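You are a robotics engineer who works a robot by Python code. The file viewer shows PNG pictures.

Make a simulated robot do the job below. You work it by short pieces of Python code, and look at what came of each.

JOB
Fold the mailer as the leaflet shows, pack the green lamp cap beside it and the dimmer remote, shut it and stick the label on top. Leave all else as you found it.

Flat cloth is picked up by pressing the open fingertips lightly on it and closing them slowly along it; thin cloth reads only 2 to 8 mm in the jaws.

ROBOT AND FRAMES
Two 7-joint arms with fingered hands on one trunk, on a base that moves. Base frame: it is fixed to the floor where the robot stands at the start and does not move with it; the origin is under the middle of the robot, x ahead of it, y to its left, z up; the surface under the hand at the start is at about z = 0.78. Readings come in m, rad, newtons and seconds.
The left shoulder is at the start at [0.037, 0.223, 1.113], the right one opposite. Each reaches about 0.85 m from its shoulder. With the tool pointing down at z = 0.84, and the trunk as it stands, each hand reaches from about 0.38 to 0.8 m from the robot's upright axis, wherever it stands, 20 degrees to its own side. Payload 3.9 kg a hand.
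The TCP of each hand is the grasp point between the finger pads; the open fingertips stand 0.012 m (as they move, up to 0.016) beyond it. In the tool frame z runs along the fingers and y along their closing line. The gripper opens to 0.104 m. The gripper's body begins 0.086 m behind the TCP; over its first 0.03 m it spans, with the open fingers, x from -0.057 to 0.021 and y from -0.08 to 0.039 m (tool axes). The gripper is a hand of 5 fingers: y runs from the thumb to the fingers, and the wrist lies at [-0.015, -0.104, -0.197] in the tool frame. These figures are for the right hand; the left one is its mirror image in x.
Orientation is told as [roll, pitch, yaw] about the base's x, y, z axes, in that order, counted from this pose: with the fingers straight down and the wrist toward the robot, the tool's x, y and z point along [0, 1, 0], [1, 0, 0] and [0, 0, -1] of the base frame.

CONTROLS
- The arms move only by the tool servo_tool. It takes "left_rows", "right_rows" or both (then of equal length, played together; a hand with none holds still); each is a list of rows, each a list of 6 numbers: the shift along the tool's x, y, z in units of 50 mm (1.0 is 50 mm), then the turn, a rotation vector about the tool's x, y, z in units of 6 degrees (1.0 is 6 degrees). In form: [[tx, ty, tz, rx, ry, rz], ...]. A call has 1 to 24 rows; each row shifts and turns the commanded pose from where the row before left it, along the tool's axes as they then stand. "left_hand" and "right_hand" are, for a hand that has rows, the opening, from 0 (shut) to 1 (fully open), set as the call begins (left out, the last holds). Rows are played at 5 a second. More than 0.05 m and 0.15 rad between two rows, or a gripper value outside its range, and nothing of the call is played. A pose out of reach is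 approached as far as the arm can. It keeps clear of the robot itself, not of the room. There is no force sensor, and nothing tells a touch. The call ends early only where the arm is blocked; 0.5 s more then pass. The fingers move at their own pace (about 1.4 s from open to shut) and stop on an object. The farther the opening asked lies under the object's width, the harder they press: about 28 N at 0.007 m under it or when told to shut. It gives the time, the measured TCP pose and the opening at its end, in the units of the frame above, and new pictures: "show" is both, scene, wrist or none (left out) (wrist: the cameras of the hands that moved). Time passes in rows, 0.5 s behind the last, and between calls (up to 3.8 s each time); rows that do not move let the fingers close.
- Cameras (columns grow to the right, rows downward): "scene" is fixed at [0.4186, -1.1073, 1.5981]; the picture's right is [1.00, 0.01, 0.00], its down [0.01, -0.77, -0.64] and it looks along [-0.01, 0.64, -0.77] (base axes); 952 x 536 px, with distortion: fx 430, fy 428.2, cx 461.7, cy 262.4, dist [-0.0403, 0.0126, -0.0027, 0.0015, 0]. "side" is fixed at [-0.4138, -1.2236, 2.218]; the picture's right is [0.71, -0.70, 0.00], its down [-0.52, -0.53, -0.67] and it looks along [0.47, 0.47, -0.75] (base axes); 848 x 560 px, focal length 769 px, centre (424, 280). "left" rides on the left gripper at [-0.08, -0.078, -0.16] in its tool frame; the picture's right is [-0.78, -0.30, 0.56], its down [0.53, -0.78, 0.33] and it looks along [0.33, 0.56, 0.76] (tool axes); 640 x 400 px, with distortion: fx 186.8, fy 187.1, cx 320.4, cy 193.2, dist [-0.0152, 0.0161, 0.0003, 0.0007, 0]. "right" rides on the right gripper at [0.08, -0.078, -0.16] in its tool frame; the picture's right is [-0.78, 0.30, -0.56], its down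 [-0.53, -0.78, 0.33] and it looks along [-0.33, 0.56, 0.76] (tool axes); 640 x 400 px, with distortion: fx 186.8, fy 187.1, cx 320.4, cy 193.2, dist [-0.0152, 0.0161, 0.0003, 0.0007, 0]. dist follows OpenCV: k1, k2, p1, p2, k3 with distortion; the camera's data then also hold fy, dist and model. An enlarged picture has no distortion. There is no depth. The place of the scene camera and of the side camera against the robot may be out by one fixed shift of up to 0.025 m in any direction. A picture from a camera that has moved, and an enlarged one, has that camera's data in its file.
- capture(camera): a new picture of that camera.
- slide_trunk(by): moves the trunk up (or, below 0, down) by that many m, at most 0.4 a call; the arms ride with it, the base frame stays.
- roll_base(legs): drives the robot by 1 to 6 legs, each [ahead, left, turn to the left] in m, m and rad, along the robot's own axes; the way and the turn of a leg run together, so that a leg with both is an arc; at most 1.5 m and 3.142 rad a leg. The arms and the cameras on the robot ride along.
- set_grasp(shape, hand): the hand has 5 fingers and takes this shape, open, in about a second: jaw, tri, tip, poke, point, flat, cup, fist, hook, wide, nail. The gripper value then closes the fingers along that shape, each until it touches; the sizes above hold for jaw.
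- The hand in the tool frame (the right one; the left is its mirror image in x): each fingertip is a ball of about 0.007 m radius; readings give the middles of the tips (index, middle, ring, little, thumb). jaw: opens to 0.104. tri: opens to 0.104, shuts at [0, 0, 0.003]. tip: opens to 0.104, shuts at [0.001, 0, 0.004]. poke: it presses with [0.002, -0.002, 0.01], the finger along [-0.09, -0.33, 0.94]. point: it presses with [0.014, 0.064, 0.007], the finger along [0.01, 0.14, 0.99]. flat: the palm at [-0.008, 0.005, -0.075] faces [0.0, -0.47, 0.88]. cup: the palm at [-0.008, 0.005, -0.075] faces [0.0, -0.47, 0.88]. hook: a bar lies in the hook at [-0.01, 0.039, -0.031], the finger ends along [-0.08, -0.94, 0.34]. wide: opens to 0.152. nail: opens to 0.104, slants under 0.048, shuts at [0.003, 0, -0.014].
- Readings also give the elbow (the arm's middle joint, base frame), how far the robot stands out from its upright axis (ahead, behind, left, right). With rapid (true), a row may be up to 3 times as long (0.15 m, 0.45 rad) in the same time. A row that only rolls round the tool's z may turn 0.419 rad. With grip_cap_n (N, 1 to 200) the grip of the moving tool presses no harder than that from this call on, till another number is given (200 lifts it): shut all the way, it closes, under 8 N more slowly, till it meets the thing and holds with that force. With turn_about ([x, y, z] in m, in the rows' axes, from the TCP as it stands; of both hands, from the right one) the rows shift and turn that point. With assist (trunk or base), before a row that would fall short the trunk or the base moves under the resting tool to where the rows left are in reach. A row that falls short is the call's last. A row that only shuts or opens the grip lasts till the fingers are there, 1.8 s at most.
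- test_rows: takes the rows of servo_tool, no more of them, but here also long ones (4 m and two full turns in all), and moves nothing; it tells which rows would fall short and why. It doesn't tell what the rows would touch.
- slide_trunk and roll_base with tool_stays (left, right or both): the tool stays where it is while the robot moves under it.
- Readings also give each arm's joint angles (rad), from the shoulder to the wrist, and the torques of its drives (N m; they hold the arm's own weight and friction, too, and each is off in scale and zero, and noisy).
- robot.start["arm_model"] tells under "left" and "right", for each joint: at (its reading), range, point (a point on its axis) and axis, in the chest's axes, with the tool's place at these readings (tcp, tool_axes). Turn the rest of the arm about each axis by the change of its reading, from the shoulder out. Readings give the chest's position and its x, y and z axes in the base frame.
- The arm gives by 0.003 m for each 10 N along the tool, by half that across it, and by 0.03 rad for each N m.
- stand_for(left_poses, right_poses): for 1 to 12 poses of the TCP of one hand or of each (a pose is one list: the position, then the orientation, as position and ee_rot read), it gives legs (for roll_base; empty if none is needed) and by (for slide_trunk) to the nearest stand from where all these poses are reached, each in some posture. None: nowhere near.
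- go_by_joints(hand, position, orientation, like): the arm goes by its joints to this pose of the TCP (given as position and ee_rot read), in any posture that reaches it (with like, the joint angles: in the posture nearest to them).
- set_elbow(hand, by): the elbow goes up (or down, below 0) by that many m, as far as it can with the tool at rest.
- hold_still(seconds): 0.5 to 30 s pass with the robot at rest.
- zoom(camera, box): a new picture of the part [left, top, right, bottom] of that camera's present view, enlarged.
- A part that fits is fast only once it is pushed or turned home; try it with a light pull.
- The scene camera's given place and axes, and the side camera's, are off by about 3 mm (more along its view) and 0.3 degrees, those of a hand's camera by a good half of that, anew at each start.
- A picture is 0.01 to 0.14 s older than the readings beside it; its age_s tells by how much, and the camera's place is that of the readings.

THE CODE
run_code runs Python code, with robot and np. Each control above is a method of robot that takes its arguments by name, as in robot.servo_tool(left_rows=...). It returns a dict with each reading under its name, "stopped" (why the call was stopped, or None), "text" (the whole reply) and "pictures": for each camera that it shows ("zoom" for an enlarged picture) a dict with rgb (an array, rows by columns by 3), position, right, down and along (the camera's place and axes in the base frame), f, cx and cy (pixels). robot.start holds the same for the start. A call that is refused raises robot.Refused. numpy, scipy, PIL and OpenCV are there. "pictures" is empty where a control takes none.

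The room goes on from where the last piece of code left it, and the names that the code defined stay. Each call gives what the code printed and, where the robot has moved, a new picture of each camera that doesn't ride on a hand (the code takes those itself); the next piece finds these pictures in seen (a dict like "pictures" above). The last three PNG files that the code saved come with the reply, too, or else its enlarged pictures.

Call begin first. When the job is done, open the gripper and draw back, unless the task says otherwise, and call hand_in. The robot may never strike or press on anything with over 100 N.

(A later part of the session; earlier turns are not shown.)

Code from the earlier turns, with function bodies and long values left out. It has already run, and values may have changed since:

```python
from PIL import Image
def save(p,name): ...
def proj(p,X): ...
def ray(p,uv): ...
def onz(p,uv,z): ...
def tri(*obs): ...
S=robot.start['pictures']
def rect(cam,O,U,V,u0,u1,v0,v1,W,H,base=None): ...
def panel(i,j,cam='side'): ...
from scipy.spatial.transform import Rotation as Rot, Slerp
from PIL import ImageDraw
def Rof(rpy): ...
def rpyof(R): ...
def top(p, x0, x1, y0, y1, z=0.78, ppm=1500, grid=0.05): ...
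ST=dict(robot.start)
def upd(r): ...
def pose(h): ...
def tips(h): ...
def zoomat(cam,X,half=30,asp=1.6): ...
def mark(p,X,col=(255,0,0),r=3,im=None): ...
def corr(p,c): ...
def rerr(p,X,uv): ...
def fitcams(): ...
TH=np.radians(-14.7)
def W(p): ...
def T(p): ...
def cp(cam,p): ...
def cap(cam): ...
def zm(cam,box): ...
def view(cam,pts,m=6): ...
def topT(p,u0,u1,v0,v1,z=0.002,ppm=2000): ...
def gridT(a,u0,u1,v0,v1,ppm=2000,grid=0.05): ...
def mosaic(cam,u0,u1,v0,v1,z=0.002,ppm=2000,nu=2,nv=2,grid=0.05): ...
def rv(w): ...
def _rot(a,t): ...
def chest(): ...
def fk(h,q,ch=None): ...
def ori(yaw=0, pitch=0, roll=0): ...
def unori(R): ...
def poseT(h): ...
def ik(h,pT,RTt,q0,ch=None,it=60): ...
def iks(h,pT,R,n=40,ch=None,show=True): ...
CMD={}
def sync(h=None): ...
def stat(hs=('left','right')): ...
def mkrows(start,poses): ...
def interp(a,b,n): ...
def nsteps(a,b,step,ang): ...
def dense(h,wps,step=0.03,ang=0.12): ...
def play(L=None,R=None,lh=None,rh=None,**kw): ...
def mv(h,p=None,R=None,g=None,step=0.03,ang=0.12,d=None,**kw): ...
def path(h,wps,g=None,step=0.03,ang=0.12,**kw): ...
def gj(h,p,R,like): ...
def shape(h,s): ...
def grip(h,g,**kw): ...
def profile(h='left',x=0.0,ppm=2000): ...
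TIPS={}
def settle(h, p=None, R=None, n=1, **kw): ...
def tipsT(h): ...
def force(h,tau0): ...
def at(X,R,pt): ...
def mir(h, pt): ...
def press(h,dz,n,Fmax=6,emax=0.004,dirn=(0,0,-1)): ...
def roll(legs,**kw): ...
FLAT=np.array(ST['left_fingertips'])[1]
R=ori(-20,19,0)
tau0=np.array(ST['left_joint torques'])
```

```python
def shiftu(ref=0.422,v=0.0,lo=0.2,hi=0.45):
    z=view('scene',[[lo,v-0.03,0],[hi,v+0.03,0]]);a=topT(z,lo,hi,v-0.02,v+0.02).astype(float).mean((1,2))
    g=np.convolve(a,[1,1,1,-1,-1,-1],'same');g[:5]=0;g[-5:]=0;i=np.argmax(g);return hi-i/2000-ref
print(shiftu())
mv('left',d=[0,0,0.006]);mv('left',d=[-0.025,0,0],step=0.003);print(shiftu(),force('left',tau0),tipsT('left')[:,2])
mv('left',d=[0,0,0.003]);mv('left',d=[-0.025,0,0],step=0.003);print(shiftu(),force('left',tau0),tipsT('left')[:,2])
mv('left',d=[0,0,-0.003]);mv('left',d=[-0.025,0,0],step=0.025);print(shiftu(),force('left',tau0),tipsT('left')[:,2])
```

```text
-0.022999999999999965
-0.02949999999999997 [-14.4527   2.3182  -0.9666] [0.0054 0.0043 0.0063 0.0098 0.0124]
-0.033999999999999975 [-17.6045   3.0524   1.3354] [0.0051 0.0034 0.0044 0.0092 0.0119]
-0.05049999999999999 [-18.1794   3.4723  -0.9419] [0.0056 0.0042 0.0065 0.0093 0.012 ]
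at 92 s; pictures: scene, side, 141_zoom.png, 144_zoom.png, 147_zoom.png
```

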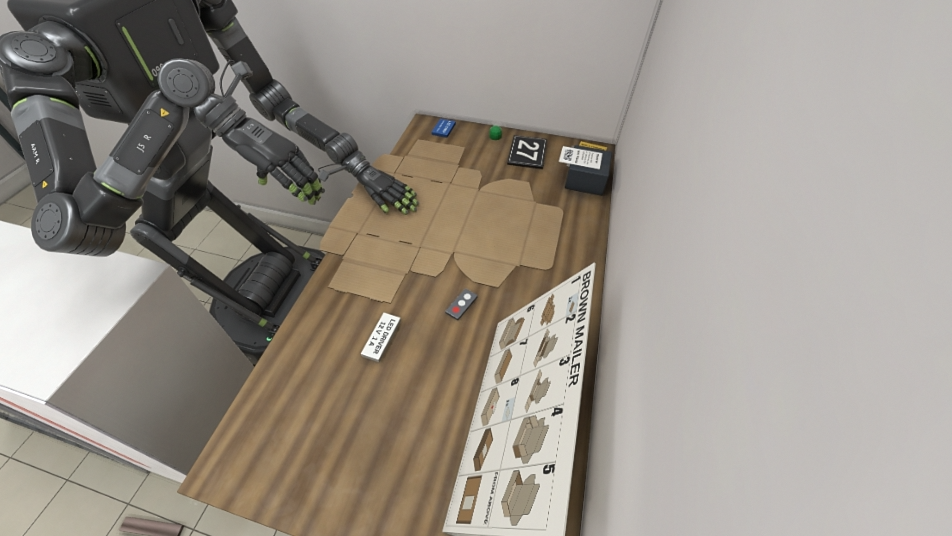

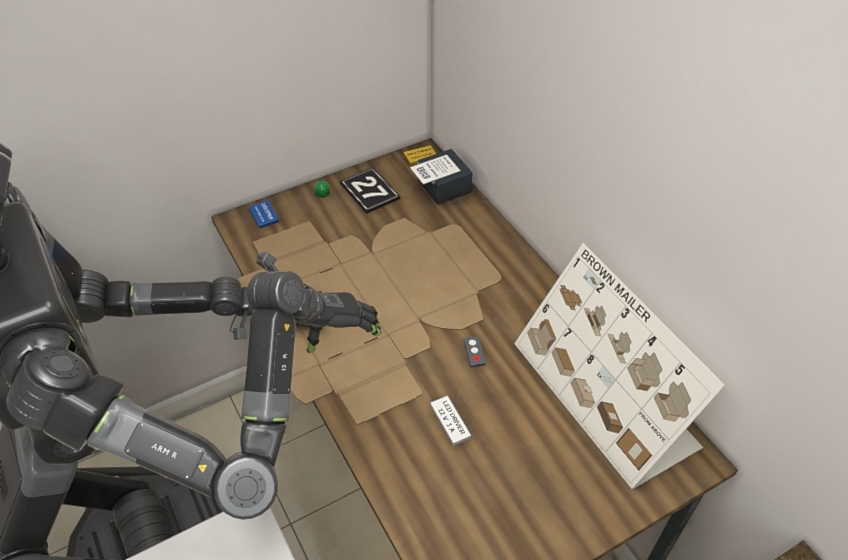

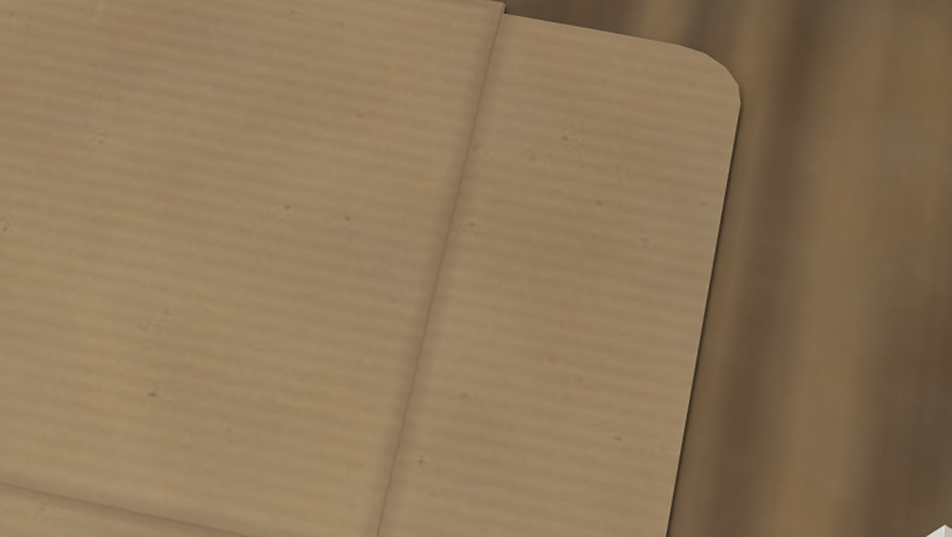

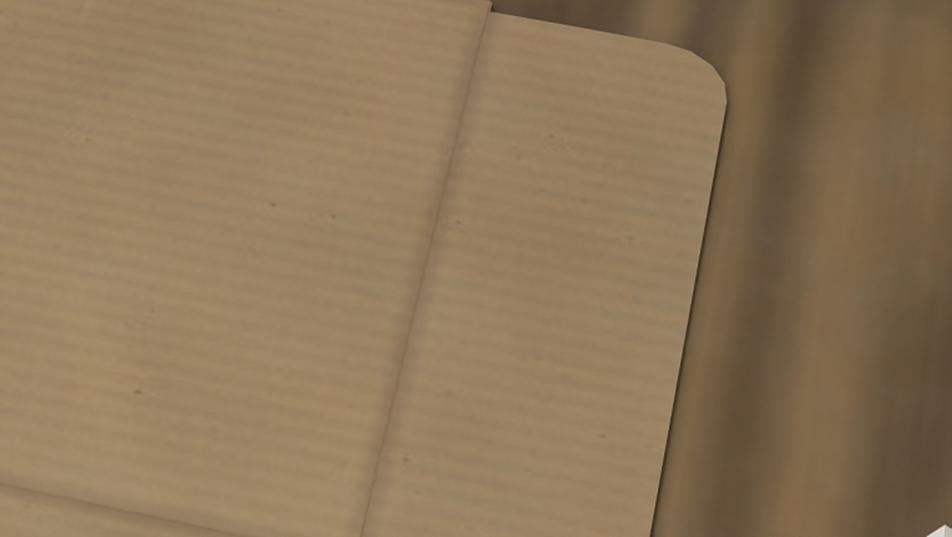

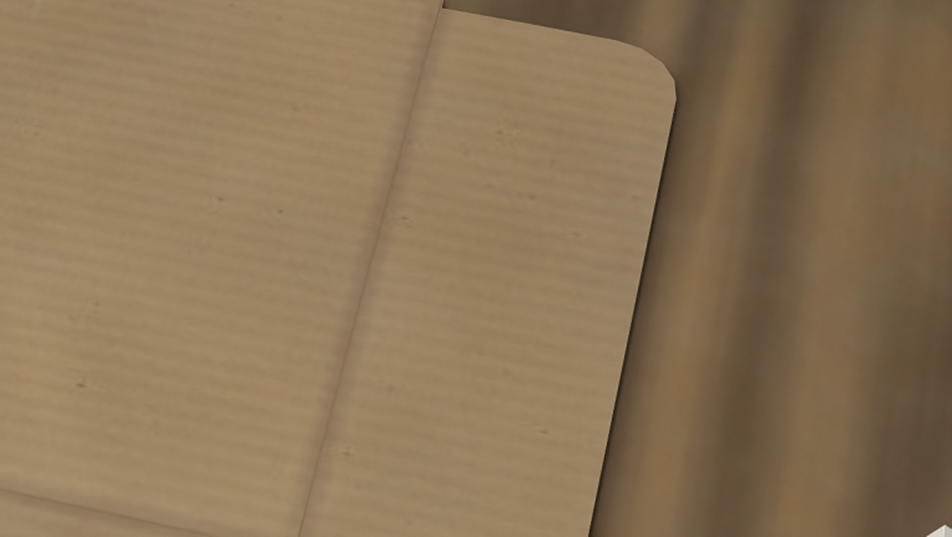

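```python
sc=cp('scene',S['scene'])
print(T(onz(sc,[(168,265),(0,222),(42,398)],0.949)))
BOX=dict(u=-0.0515,v=0.0005,yaw=0,z=0.0016,F=0,B=0,lid=0,tuck=0,dL=0,dR=0,eFL=0,eFR=0,eBL=0,eBR=0,oL=0,oR=0,sL=0,sR=0,iL=0,iR=0,tilt=0,roll=0)
def boxframe(b=None):
    b=b or BOX
    return np.array([b['u'],b['v'],b['z']]),Rot.from_euler('ZYX',[b['yaw'],b['tilt'],b['roll']],degrees=True).as_matrix()
def Bp(p,b=None):
    o,R=boxframe(b);return np.array(p,float)@R.T+o
def toB(p,b=None):
    o,R=boxframe(b);return (np.array(p,float)-o)@R
def frames(b=None):
    # each panel: origin, a (along hinge), d (away from hinge), n (inner normal)
    b=b or BOX;o,R=boxframe(b);X,Y,Zz=R.T;Fr={}
    def fold(o,a,d,n,t):
        t=np.radians(t);return (o,a,d*np.cos(t)+n*np.sin(t),n*np.cos(t)-d*np.sin(t))
    Fr['base']=(o-0.0865*X,Y,X,Zz)
    Fr['F']=fold(o-0.0865*X,Y,-X,Zz,b['F']);Fr['B']=fold(o+0.0865*X,Y,X,Zz,b['B'])
    q,a,d,n=Fr['B'];Fr['lid']=fold(q+0.0885*d,a,d,n,b['lid'])
    q,a,d,n=Fr['lid'];Fr['tuck']=fold(q+0.168*d,a,d,n,b['tuck'])
    for s,k in((1,'L'),(-1,'R')):
        q,a,d,n=Fr['lid'];Fr['d'+k]=fold(q+s*0.122*a,d,s*a,n,b['d'+k])
        for w in'FB':
            q,a,d,n=Fr[w];Fr['e'+w+k]=fold(q+s*0.130*a,d,s*a,n,b['e'+w+k])
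        Fr['o'+k]=fold(o+s*0.1325*Y,X,s*Y,Zz,b['o'+k])
        q,a,d,n=Fr['o'+k];Fr['s'+k]=fold(q+0.0885*d,a,d,n,b['s'+k])
        q,a,d,n=Fr['s'+k];Fr['i'+k]=fold(q+0.007*d,a,d,n,b['i'+k])
    return Fr
def rectp(w,l,w2=None): w2=w2 or w;return [(-w,0),(w,0),(w2,l),(-w2,l)]
POLY={'base':rectp(0.1325,0.173),'F':rectp(0.13,0.087),'B':rectp(0.13,0.0885),'lid':rectp(0.122,0.168),
'tuck':[(-0.117,0),(0.117,0),(0.117,0.06),(0.111,0.074),(0.097,0.08),(-0.097,0.08),(-0.111,0.074),(-0.117,0.06)],
'd':[(0.002,0),(0.007,0.018),(0.018,0.035),(0.04,0.055),(0.073,0.079),(0.134,0.079),(0.160,0)],
'e':[(0.003,0),(0.003,0.079),(0.006,0.082),(0.069,0.082),(0.081,0.058),(0.085,0)],'o':rectp(0.0875,0.0885),'s':rectp(0.082,0.007),'i':rectp(0.082,0.086,0.080)}
def ppt(k,s,r,off=0,b=None):
    o,a,d,n=frames(b)[k];return o+s*a+r*d+off*n
def polys(b=None):
    return {k:np.array([o+s*a+r*d for s,r in POLY.get(k,POLY.get(k[0]))]) for k,(o,a,d,n) in frames(b).items()}
def overlay(p,b=None,only=None):
    im=Image.fromarray(p['rgb'].astype(np.uint8));d=ImageDraw.Draw(im,'RGBA')
    for k,P in polys(b).items():
        if only and k not in only: continue
        P=np.vstack([np.linspace(P[i],P[(i+1)%len(P)],4) for i in range(len(P))])
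        if ((W(P)-p['position'])@p['along']).min()<0.02: continue
        d.line([tuple(x) for x in proj(p,W(P))],fill=(0,255,255,150),width=1)
    return im
def look(pts=None,ov=True,name='a.png',cams=('scene','side'),only=None):
    global ZZ
    if pts is None: pts=np.vstack(list(polys().values()))
    ZZ={c:view(c,pts) for c in cams}
    ims=[np.array(overlay(z,only=only)) if ov else z['rgb'] for z in ZZ.values()]
    H=max(i.shape[0] for i in ims)
    Image.fromarray(np.hstack([np.pad(i,((0,H-i.shape[0]),(0,0),(0,0))) for i in ims])).save(name)
def simik(h,poses,q=None):
    q=np.array(ST[h+'_joint angles']) if q is None else q;out=[]
    for p,R in poses:
        q,e,pts=ik(h,p,R,q);out.append((q,e,pts))
    return out
def pre(h,wps,every=4):
    ps=dense(h,wps);o=simik(h,ps)
    for i,(q,e,pts) in enumerate(o):
        if i%every==0 or i==len(o)-1 or e>2e-3: print(i,q.round(2),'e%.3f'%e,'el',pts[3].round(2),'wr',pts[5].round(2))
PT=mir('right',TIPS['point',None][0])
mv('left',d=[0.03,0,0.1]);shape('left','jaw')
pre('left',[(Bp([0.04,0.03,0.1]),ori(-60,-5,0)),(Bp([0.04,0.03,0.01]),None)])
R=ori(25,42,0)
pre('right',[at(Bp([-0.2,-0.05,0.1]),R,PT),at(Bp([-0.2,-0.05,-0.03]),R,PT),at(Bp([-0.157,-0.05,-0.02]),R,PT),at(Bp([-0.04,-0.05,0.06]),R,PT)])
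look()
```

```text
[[-0.3781 -0.4498  0.166 ]
 [-0.8333 -0.4493  0.166 ]
 [-0.3865 -0.7419  0.166 ]]
0 [ 0.39  0.28 -0.55  1.56  0.34 -0.84  0.09] e0.000 el [-0.47  0.23  0.18] wr [-0.21  0.09  0.21]
4 [ 0.8   0.3  -0.7   1.19  0.91 -1.07 -0.43] e0.000 el [-0.37  0.24  0.26] wr [-0.1   0.11  0.28]
8 [ 0.98  0.14 -0.73  0.65  1.08 -1.08 -0.89] e0.000 el [-0.33  0.19  0.29] wr [-0.04  0.11  0.25]
9 [ 0.99  0.08 -0.72  0.48  1.11 -1.01 -1.  ] e0.000 el [-0.33  0.17  0.3 ] wr [-0.04  0.11  0.22]
0 [ 0.82  0.79 -0.61  2.14  0.73 -1.66  0.8 ] e0.000 el [-0.42 -0.52  0.32] wr [-0.27 -0.3   0.47]
4 [ 0.47  0.78 -0.77  2.36  0.22 -1.34  0.94] e0.000 el [-0.48 -0.51  0.26] wr [-0.35 -0.26  0.36]
8 [ 0.12  0.68 -0.96  2.27 -0.48 -0.95  1.08] e0.000 el [-0.56 -0.48  0.2 ] wr [-0.43 -0.22  0.24]
12 [-0.12  0.5  -0.96  1.93 -1.24 -0.58  1.51] e0.000 el [-0.63 -0.44  0.17] wr [-0.47 -0.18  0.11]
16 [-0.05  0.41 -1.04  1.5  -1.73 -0.61  2.08] e0.000 el [-0.61 -0.41  0.16] wr [-0.47 -0.18  0.01]
20 [ 0.07  0.36 -0.91  1.52 -1.46 -0.42  1.85] e0.000 el [-0.57 -0.39  0.16] wr [-0.38 -0.18  0.05]
23 [ 0.25  0.37 -0.91  1.53 -1.04 -0.39  1.54] e0.000 el [-0.52 -0.39  0.17] wr [-0.31 -0.18  0.1 ]
at 94 s; pictures: scene, side, a.png
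```

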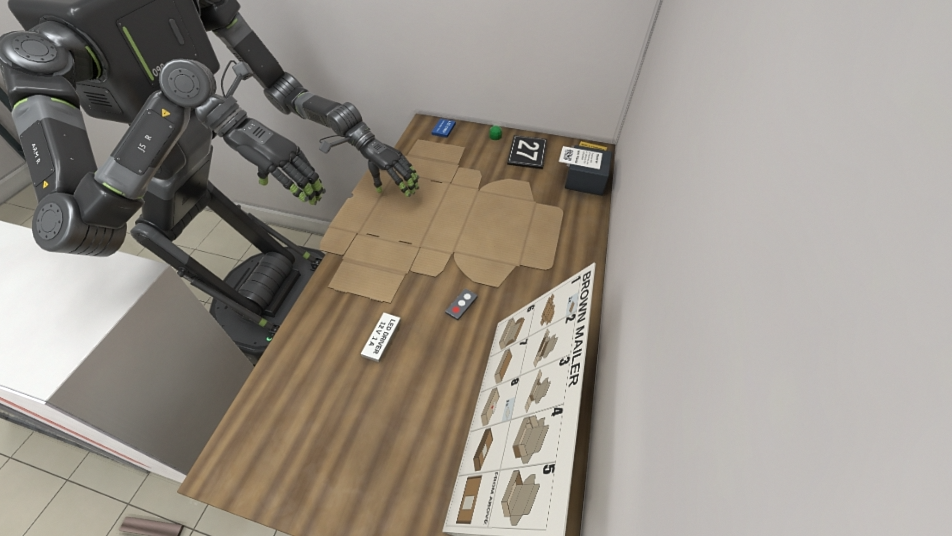

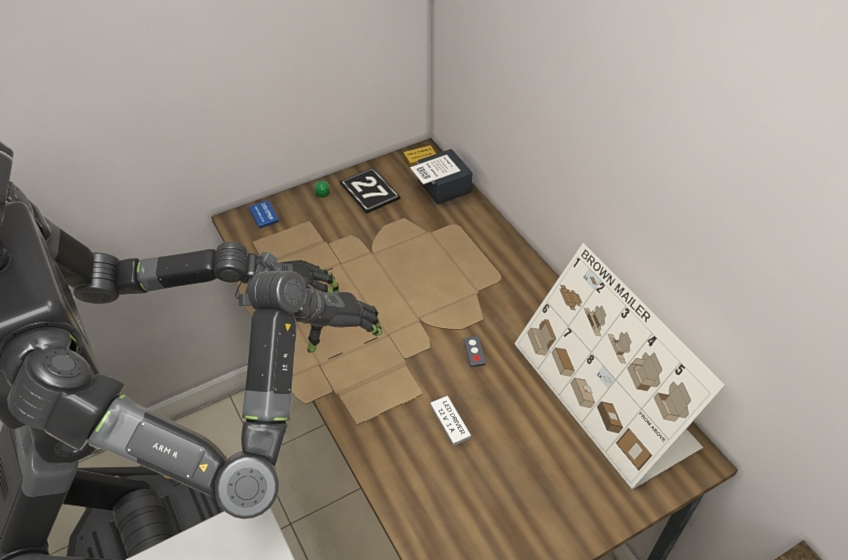

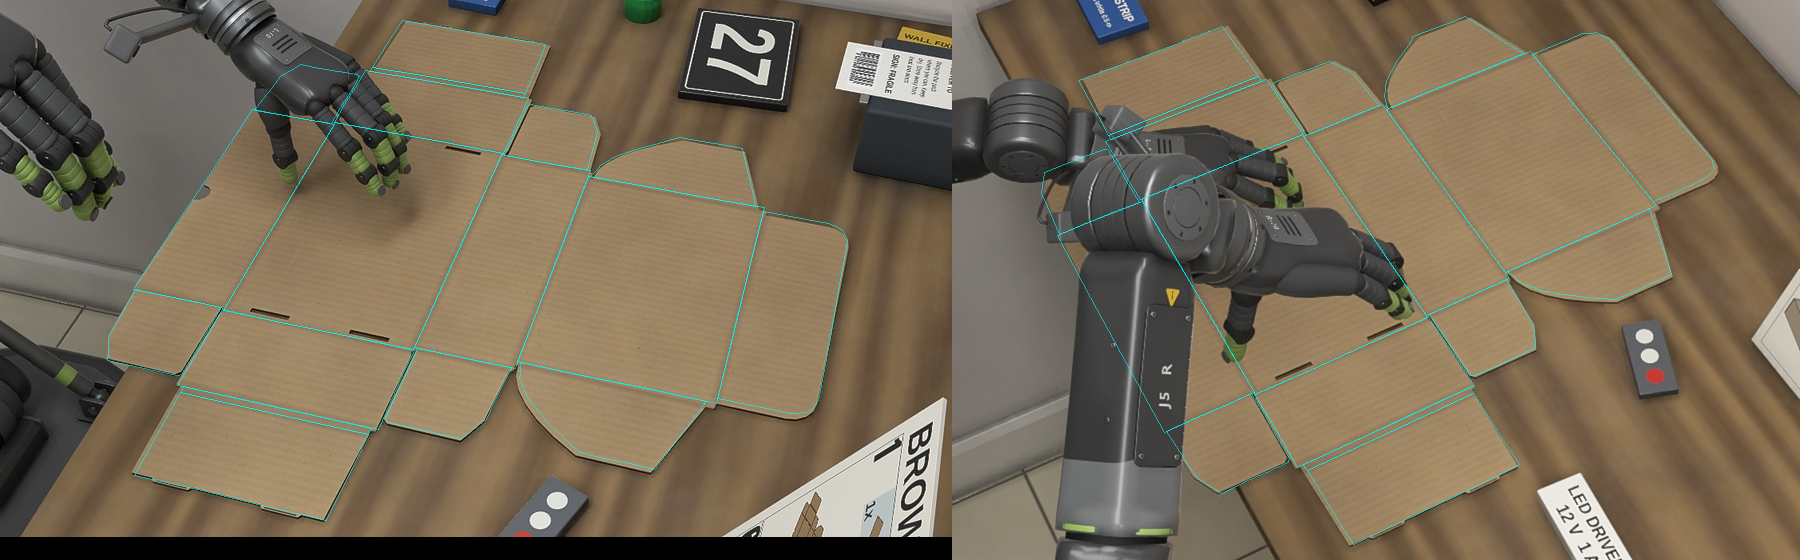

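```python
def clearance(h,el):
    # distance of elbow centre to wall / cabinet / table, less its radius
    if h=='left': c=0.47-el[1]
    else: c=np.linalg.norm([max(0,el[0]+0.378),max(0,el[1]+0.45),max(0,el[2]-0.166)])
    t=np.linalg.norm([max(0,-0.188-el[0]),max(0,el[2])])
    return min(c,t)-0.075
_play=play
def play(L=None,R=None,lh=None,rh=None,chunk=24,**kw):
    P={k:list(v) for k,v in(('left',L),('right',R)) if v}
    n=max(len(v) for v in P.values())
    for k in P: P[k]+= [P[k][-1]]*(n-len(P[k]))
    i=0
    while i<n:
        m=min(chunk,n-i)
        for k in P:
            c0=clearance(k,T(ST[k+'_elbow']))
            cl=[clearance(k,o[2][3]) for o in simik(k,P[k][i:i+m])]
            # shorten the chunk when the elbow may come near something
            for j in range(m):
                if cl[j]<0.03+0.008*j and (j>=3 or cl[j]<0.01): m=max(1,j);break
            if cl[0]<0.008 and cl[0]<c0-0.001: stat([k]);raise RuntimeError('elbow near obstacle: '+k)
        r=_play(L=P['left'][i:i+m] if 'left' in P else None,R=P['right'][i:i+m] if 'right' in P else None,lh=lh,rh=rh,**kw)
        i+=m
    return r
def elbow(h,by):
    r=upd(robot.set_elbow(hand=h,by=by));print(r['stopped']);stat([h])
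mv('left',d=[0,0,0.08])
roll([[0.025,0.07,0]])
mv('left',Bp([0.04,0.03,0.08]),ori(-60,-5,0),g=0.05);stat()
shape('right','point');PT=np.array(ST['right_fingertips'][0]);print(PT)
R=ori(15,42,0)
pre('right',[at(Bp([-0.2,-0.05,0.1]),R,PT),at(Bp([-0.2,-0.05,-0.03]),R,PT),at(Bp([-0.157,-0.05,-0.02]),R,PT),at(Bp([-0.04,-0.05,0.06]),R,PT)])
```

```text
None robot at [-0.5957 -0.0032] 0.5
l p[-0.0115  0.0293  0.0808] o[-60.4  -4.9   0. ] w0.0081 el[-0.32  0.24  0.28] q[ 0.92  0.09 -0.7   0.92  0.9  -1.2  -0.64] err[-0.  -1.2 -0.8] 0.4deg
r p[-0.1166 -0.2321  0.2987] o[ 0.3 -0.1  0. ] w0.1036 el[-0.38 -0.44  0.33] q[ 0.92  0.77 -0.6   2.05  0.79 -1.75  0.76] err[-1.3 -3.1 -0.6] 0.0deg
[0.0143 0.0628 0.0014]
0 [ 0.82  0.79 -0.61  2.15  0.72 -1.67  0.81] e0.000 el [-0.4  -0.45  0.32] wr [-0.25 -0.24  0.47]
4 [ 0.43  0.84 -0.76  2.42  0.18 -1.38  1.  ] e0.000 el [-0.47 -0.46  0.26] wr [-0.35 -0.2   0.36]
8 [ 0.02  0.77 -0.96  2.35 -0.63 -1.05  1.22] e0.000 el [-0.56 -0.44  0.22] wr [-0.43 -0.17  0.23]
12 [-0.18  0.63 -1.04  2.   -1.36 -0.85  1.69] e0.000 el [-0.62 -0.41  0.19] wr [-0.49 -0.14  0.11]
16 [-0.11  0.51 -1.11  1.57 -1.64 -0.86  2.09] e0.000 el [-0.61 -0.37  0.17] wr [-0.49 -0.14  0.01]
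20 [ 0.02  0.5  -1.01  1.63 -1.4  -0.69  1.89] e0.000 el [-0.57 -0.37  0.17] wr [-0.4  -0.14  0.05]
23 [ 0.16  0.5  -0.95  1.67 -1.1  -0.62  1.65] e0.000 el [-0.52 -0.37  0.18] wr [-0.33 -0.14  0.1 ]
at 100 s; pictures: scene, side
```

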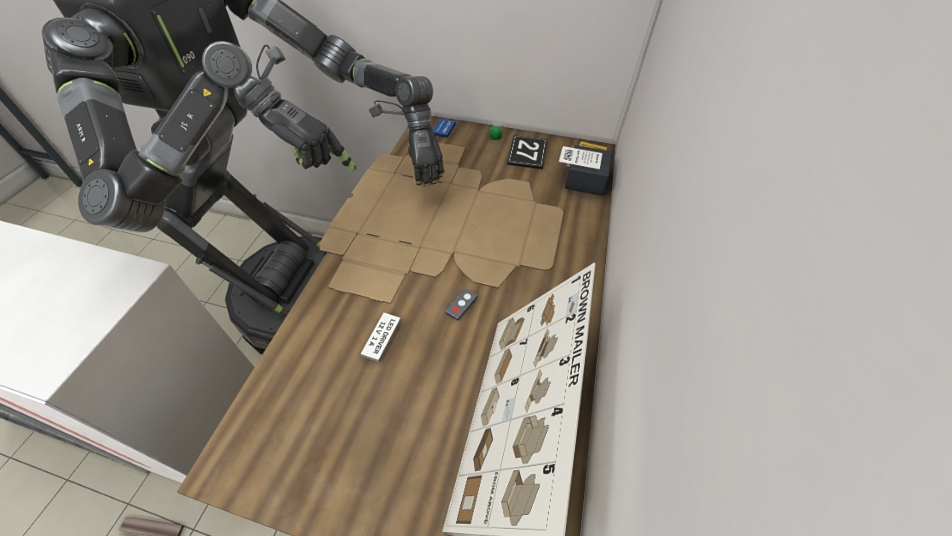

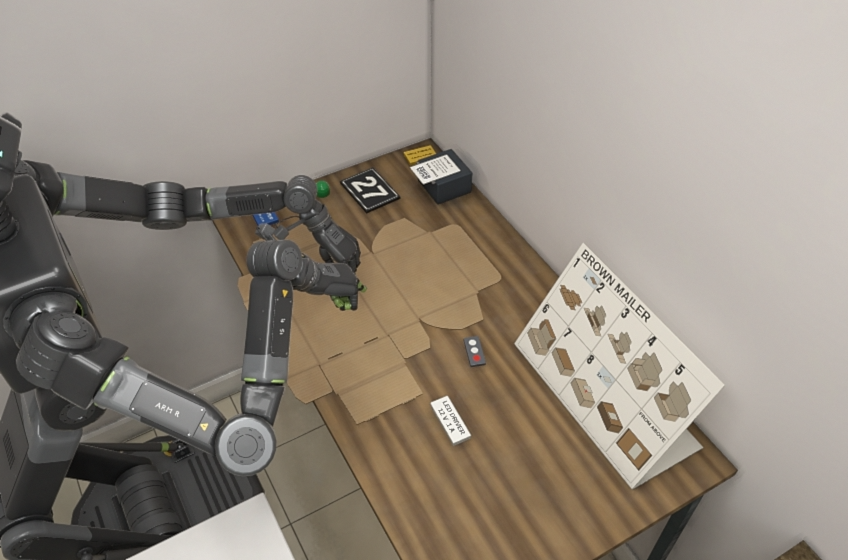

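```python
mv('left',Bp([0.04,0.03,0.02]));mv('left',Bp([0.04,0.03,0.0075]),step=0.004)
elbow('right',-0.07)
R=ori(15,42,0)
mv('right',*at(Bp([-0.2,-0.05,0.1]),R,PT),chunk=6);stat()
mv('right',*at(Bp([-0.2,-0.05,-0.025]),R,PT),chunk=3);stat(['right'])
mv('right',*at(Bp([-0.16,-0.05,-0.025]),R,PT),step=0.01);stat(['right']);print(toB(tipsT('right')[0]))
look([Bp([-0.25,-0.22,-0.05]),Bp([0.1,0.22,0.1]),Bp([0.1,-0.22,0]),Bp([-0.2,0.22,0.1])],ov=False)
```

```text
None
r p[-0.1164 -0.2318  0.2988] o[ 0.3 -0.1  0.1] w0.0001 el[-0.37 -0.37  0.26] q[ 0.76  0.48 -0.28  2.04  0.54 -1.95  0.49] err[-1.1 -2.9 -0.5] 0.1deg
r p[-0.1468 -0.2074  0.2604] o[2.7 6.6 0.8] w0.0001 el[-0.42 -0.39  0.23] q[ 0.55  0.56 -0.34  2.24  0.48 -1.77  0.59] err[-1.7 -4.   0.9] 0.3deg
Traceback (most recent call last):
  File "code26", line 5, in <module>
    mv('right',*at(Bp([-0.2,-0.05,0.1]),R,PT),chunk=6);stat()
    ~~^^^^^^^^^^^^^^^^^^^^^^^^^^^^^^^^^^^^^^^^^^^^^^^^
  File "code13", line 45, in mv
    return play(L=ps,lh=g,**kw) if h=='left' else play(R=ps,rh=g,**kw)
                                                  ~~~~^^^^^^^^^^^^^^^^
  File "code25", line 22, in play
    if cl[0]<0.008 and cl[0]<c0-0.001: stat([k]);raise RuntimeError('elbow near obstacle: '+k)
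                                                 ^^^^^^^^^^^^^^^^^^^^^^^^^^^^^^^^^^^^^^^^^^^^^
RuntimeError: elbow near obstacle: right
at 105 s; pictures: scene, side
```

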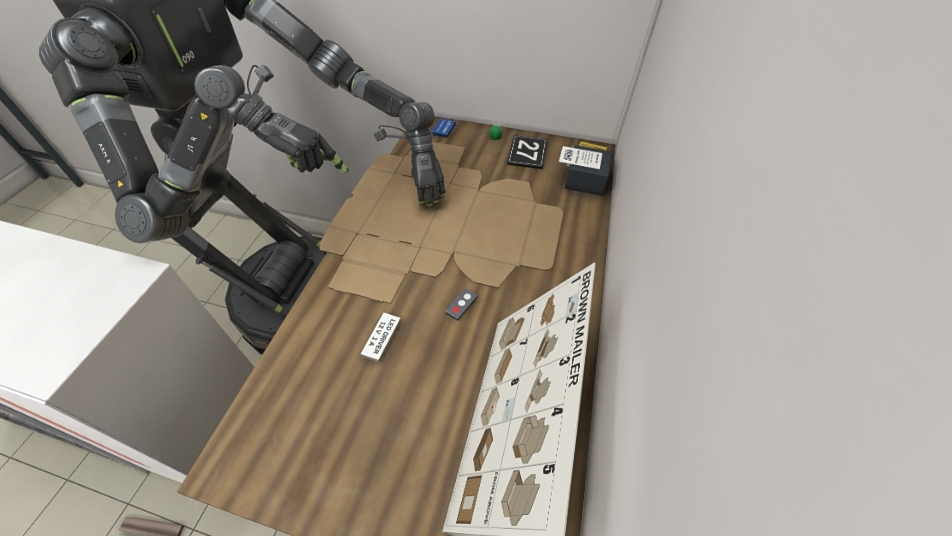

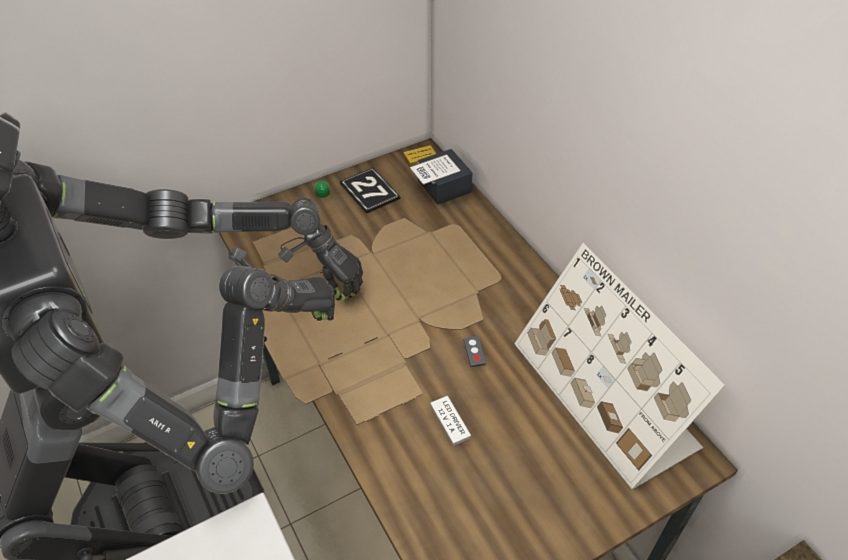

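```python
def play(L=None,R=None,lh=None,rh=None,chunk=24,**kw):
    P={k:list(v) for k,v in(('left',L),('right',R)) if v}
    n=max(len(v) for v in P.values())
    for k in P: P[k]+= [P[k][-1]]*(n-len(P[k]))
    i=0;tries=0
    while i<n:
        m=min(chunk,n-i);again=False
        for k in P:
            el=T(ST[k+'_elbow']);c0=clearance(k,el)
            cl=[clearance(k,o[2][3]) for o in simik(k,P[k][i:i+m])]
            for j in range(m):
                if cl[j]<0.02+0.006*j and (j>=3 or cl[j]<0.015): m=max(1,j);break
            if cl[0]<0.015 and cl[0]<c0-0.001:
                tries+=1
                if tries>3 or (el[2]<0.12 and el[0]>-0.3): stat([k]);raise RuntimeError('elbow near obstacle: '+k)
                upd(robot.set_elbow(hand=k,by=-0.025));print('tuck',k,el.round(2),'->',T(ST[k+'_elbow']).round(2));again=True
        if again: continue
        tries=0
        r=_play(L=P['left'][i:i+m] if 'left' in P else None,R=P['right'][i:i+m] if 'right' in P else None,lh=lh,rh=rh,**kw)
        i+=m
    return r
R=ori(12,42,0)
mv('right',*at(Bp([-0.2,-0.05,0.1]),R,PT),chunk=6);stat()
mv('right',*at(Bp([-0.2,-0.05,-0.025]),R,PT),chunk=3);stat(['right'])
mv('right',*at(Bp([-0.16,-0.05,-0.025]),R,PT),step=0.01);stat(['right']);print(toB(tipsT('right')[0]))
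look([Bp([-0.25,-0.22,-0.05]),Bp([0.1,0.22,0.1]),Bp([0.1,-0.22,0]),Bp([-0.2,0.22,0.1])],ov=False)
```

```text
tuck right [-0.42 -0.39  0.23] -> [-0.42 -0.35  0.21]
l p[-0.0108  0.0288  0.0132] o[-60.1  -4.4   0. ] w0.0049 el[-0.32  0.22  0.27] q[ 0.9   0.01 -0.68  0.66  0.93 -1.02 -0.81] err[ 0.7 -1.7  4.1] 0.6deg
r p[-0.2988 -0.0736  0.0606] o[12.  42.1  0.2] w0.0001 el[-0.75 -0.3   0.19] q[-0.58  0.26 -0.53  2.09 -1.43 -0.39  1.4 ] err[-3.7 -0.2 -0. ] 0.2deg
r p[-0.2951 -0.0745 -0.066 ] o[11.9 42.2  0.1] w0.0001 el[-0.68 -0.32  0.17] q[-0.35  0.33 -0.73  1.58 -1.93 -0.62  2.12] err[-0.1 -1.2 -1.6] 0.2deg
r p[-0.2548 -0.0745 -0.0636] o[11.9 42.1  0.1] w0.0001 el[-0.66 -0.31  0.16] q[-0.28  0.29 -0.68  1.54 -1.9  -0.54  2.1 ] err[ 0.3 -1.1  0.8] 0.1deg
[-0.1613 -0.052  -0.0282]
at 113 s; pictures: scene, side, a.png
```

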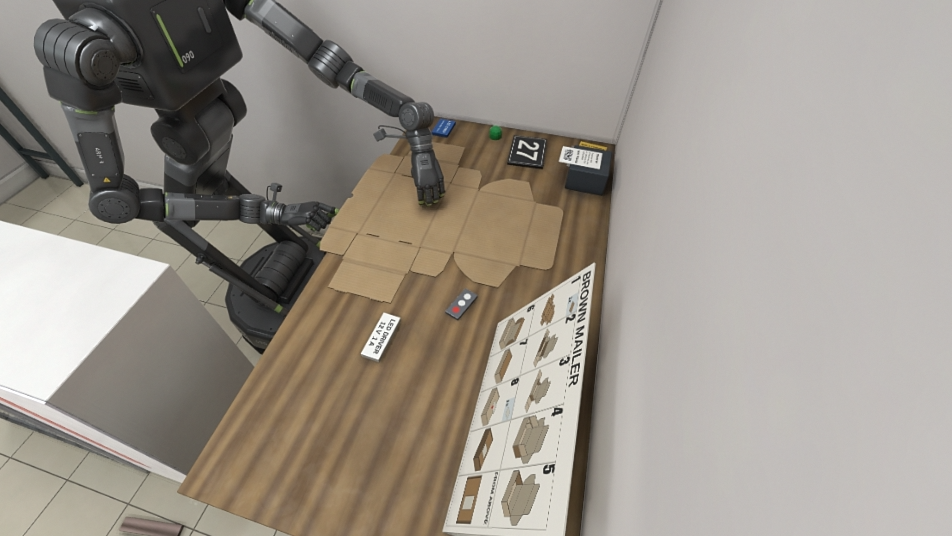

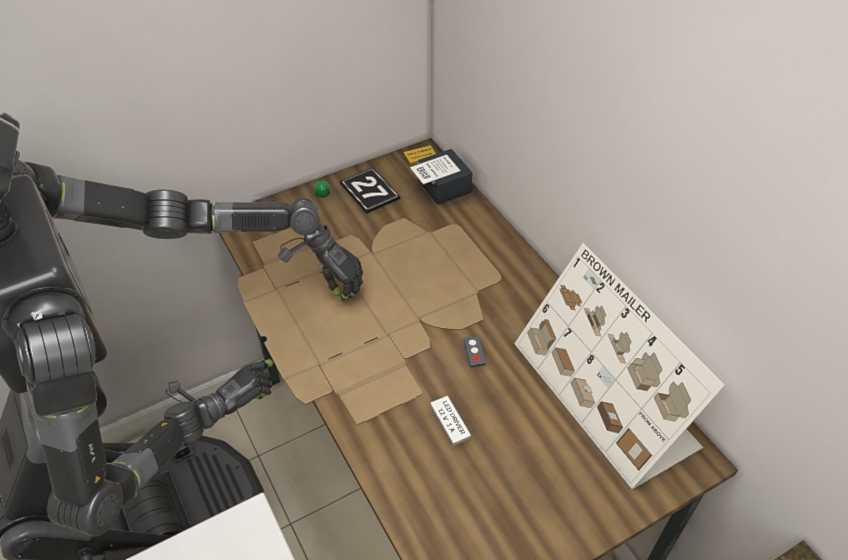

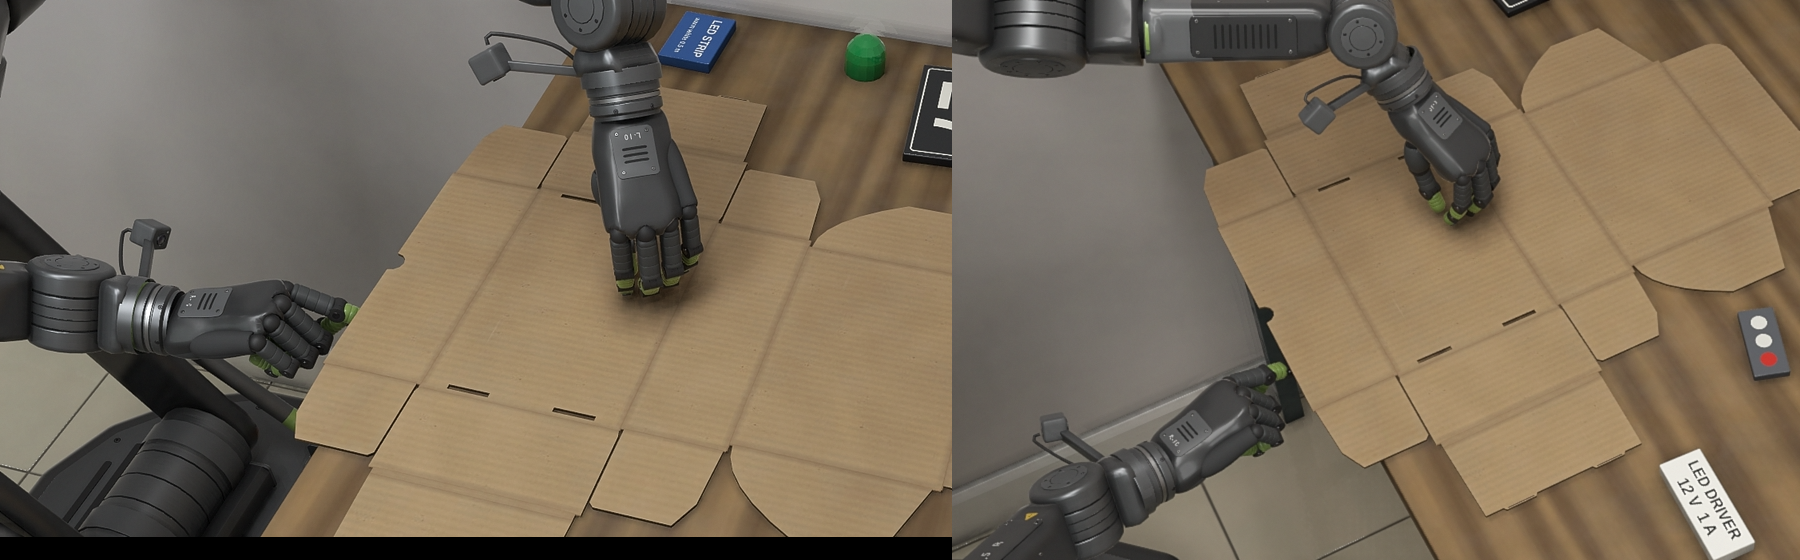

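```python
def wb(**k): b=dict(BOX);b.update(k);return b
def arc(panel,angs,s,r,off,R,pt,key=None,b=None):
    out=[]
    for a in angs:
        bb=dict(b or BOX);bb[key or panel]=a
        out.append(at(ppt(panel,s,r,off,bb),R(a) if callable(R) else R,pt))
    return out
path('right',arc('F',np.arange(-5,61,5),-0.05,0.072,-0.009,R,PT),step=0.01);stat()
BOX['F']=60
VB=lambda: [Bp([u,v,z]) for u in(-0.17,0.1) for v in(-0.22,0.22) for z in(0,0.09)]
look(VB())
```

```text
l p[-0.0105  0.0277  0.0179] o[-60.2  -4.1   0.2] w0.0068 el[-0.33  0.21  0.27] q[ 0.9   0.02 -0.68  0.68  0.93 -1.02 -0.8 ] err[ 1.  -2.8  8.8] 1.0deg
r p[-0.2276 -0.0725  0.018 ] o[12.2 42.1  0. ] w0.0001 el[-0.68 -0.29  0.16] q[-0.36  0.22 -0.51  1.85 -1.4  -0.34  1.46] err[-2.3  0.8 -0.5] 0.2deg
at 117 s; pictures: scene, side, a.png
```

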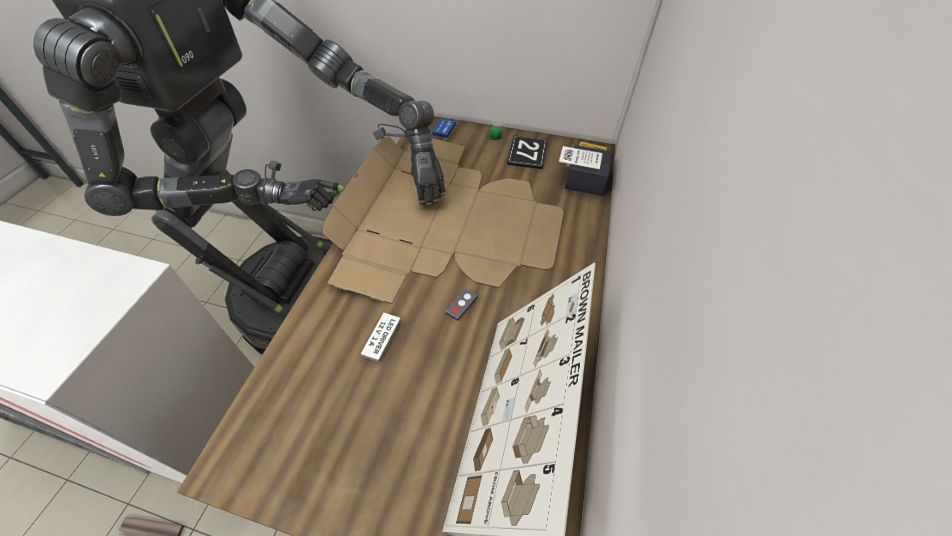

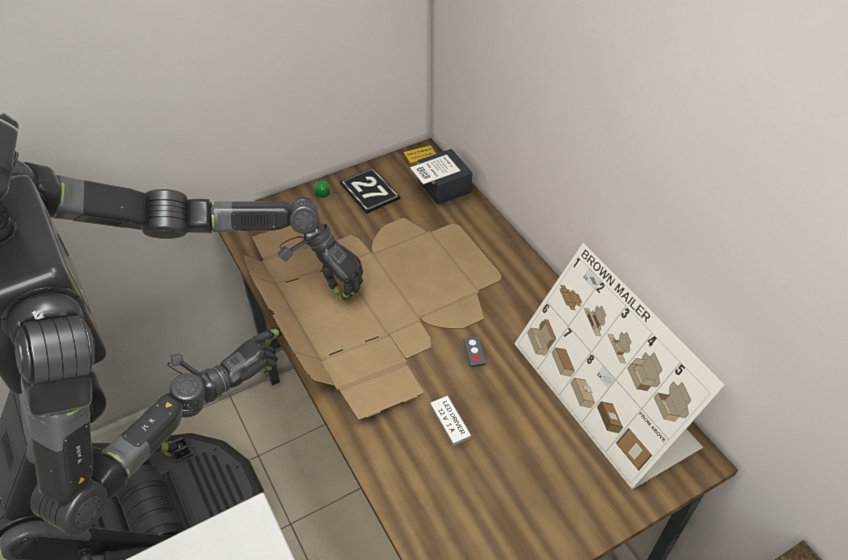

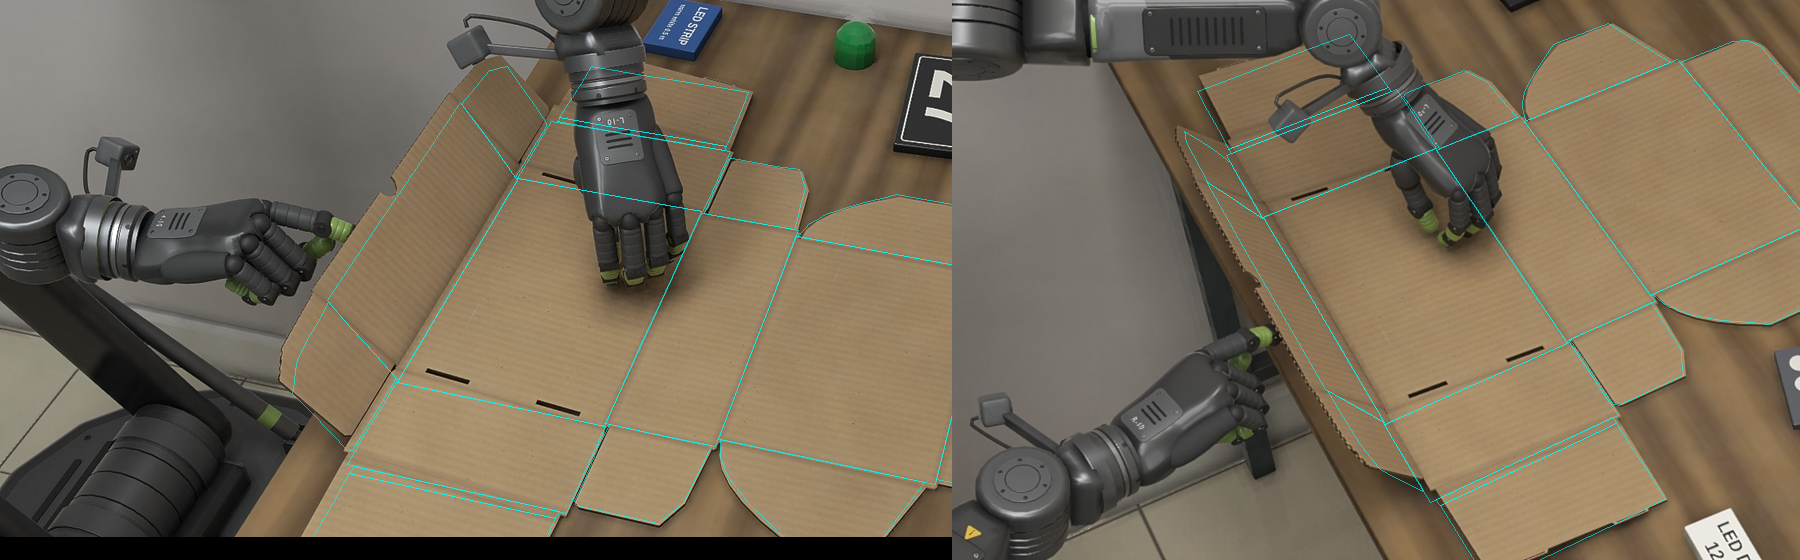

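```python
path('right',arc('F',np.arange(65,116,5),-0.05,0.072,-0.009,R,PT),step=0.01);stat()
BOX['F']=115
look(VB())
```

```text
l p[-0.0108  0.0275  0.0136] o[-60.1  -4.3   0.1] w0.0055 el[-0.32  0.21  0.27] q[ 0.9   0.02 -0.68  0.67  0.93 -1.02 -0.8 ] err[ 0.7 -3.   4.5] 0.7deg
r p[-0.1596 -0.0741  0.0329] o[12.1 42.5  0.2] w0.0001 el[-0.62 -0.29  0.15] q[-0.16  0.23 -0.53  1.77 -1.09 -0.37  1.25] err[-0.3 -0.7  3.2] 0.5deg
at 120 s; pictures: scene, side, a.png
```

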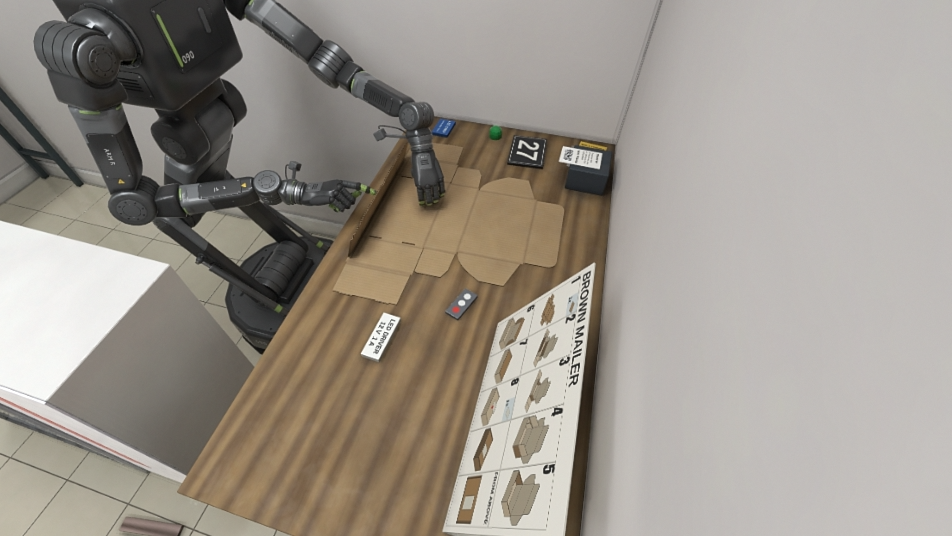

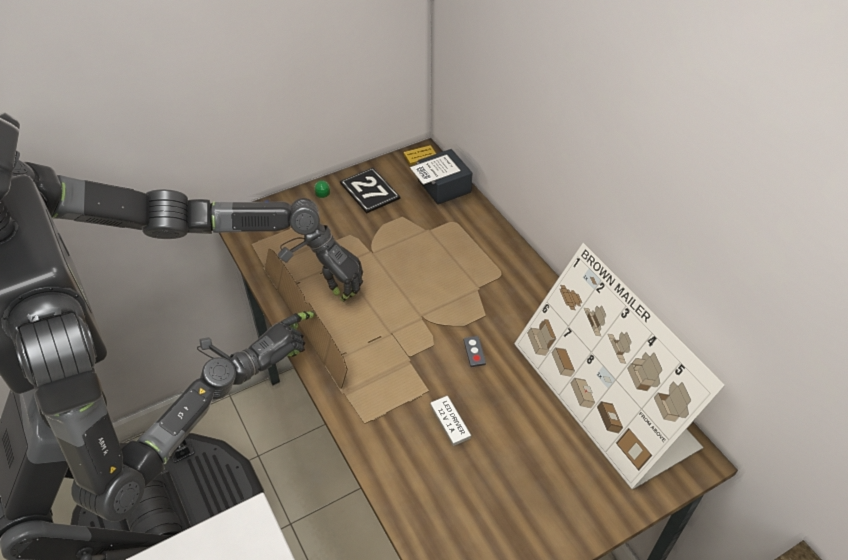

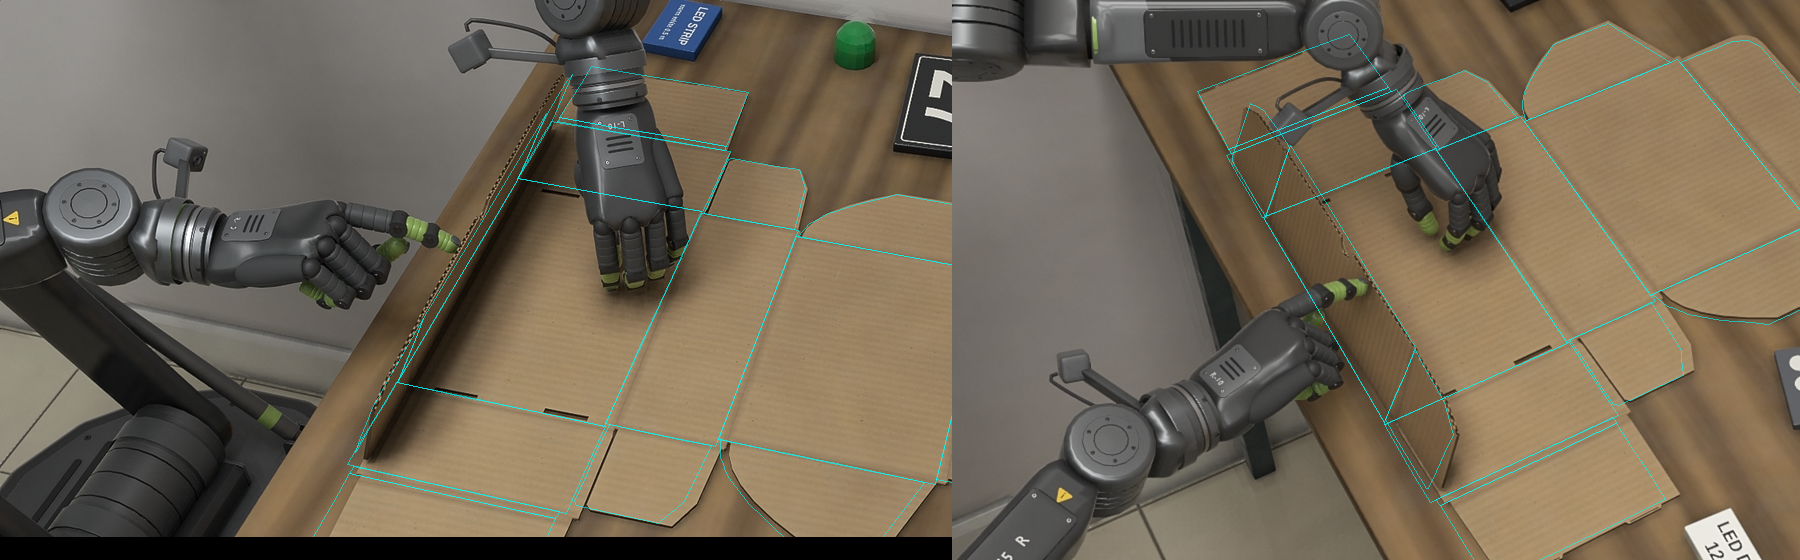

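```python
from matplotlib.path import Path as MPath
```

```text
Traceback (most recent call last):
  File "code30", line 2, in <module>
    from matplotlib.path import Path as MPath
ModuleNotFoundError: No module named 'matplotlib'
at 120 s; pictures: none, as the robot has not moved
```

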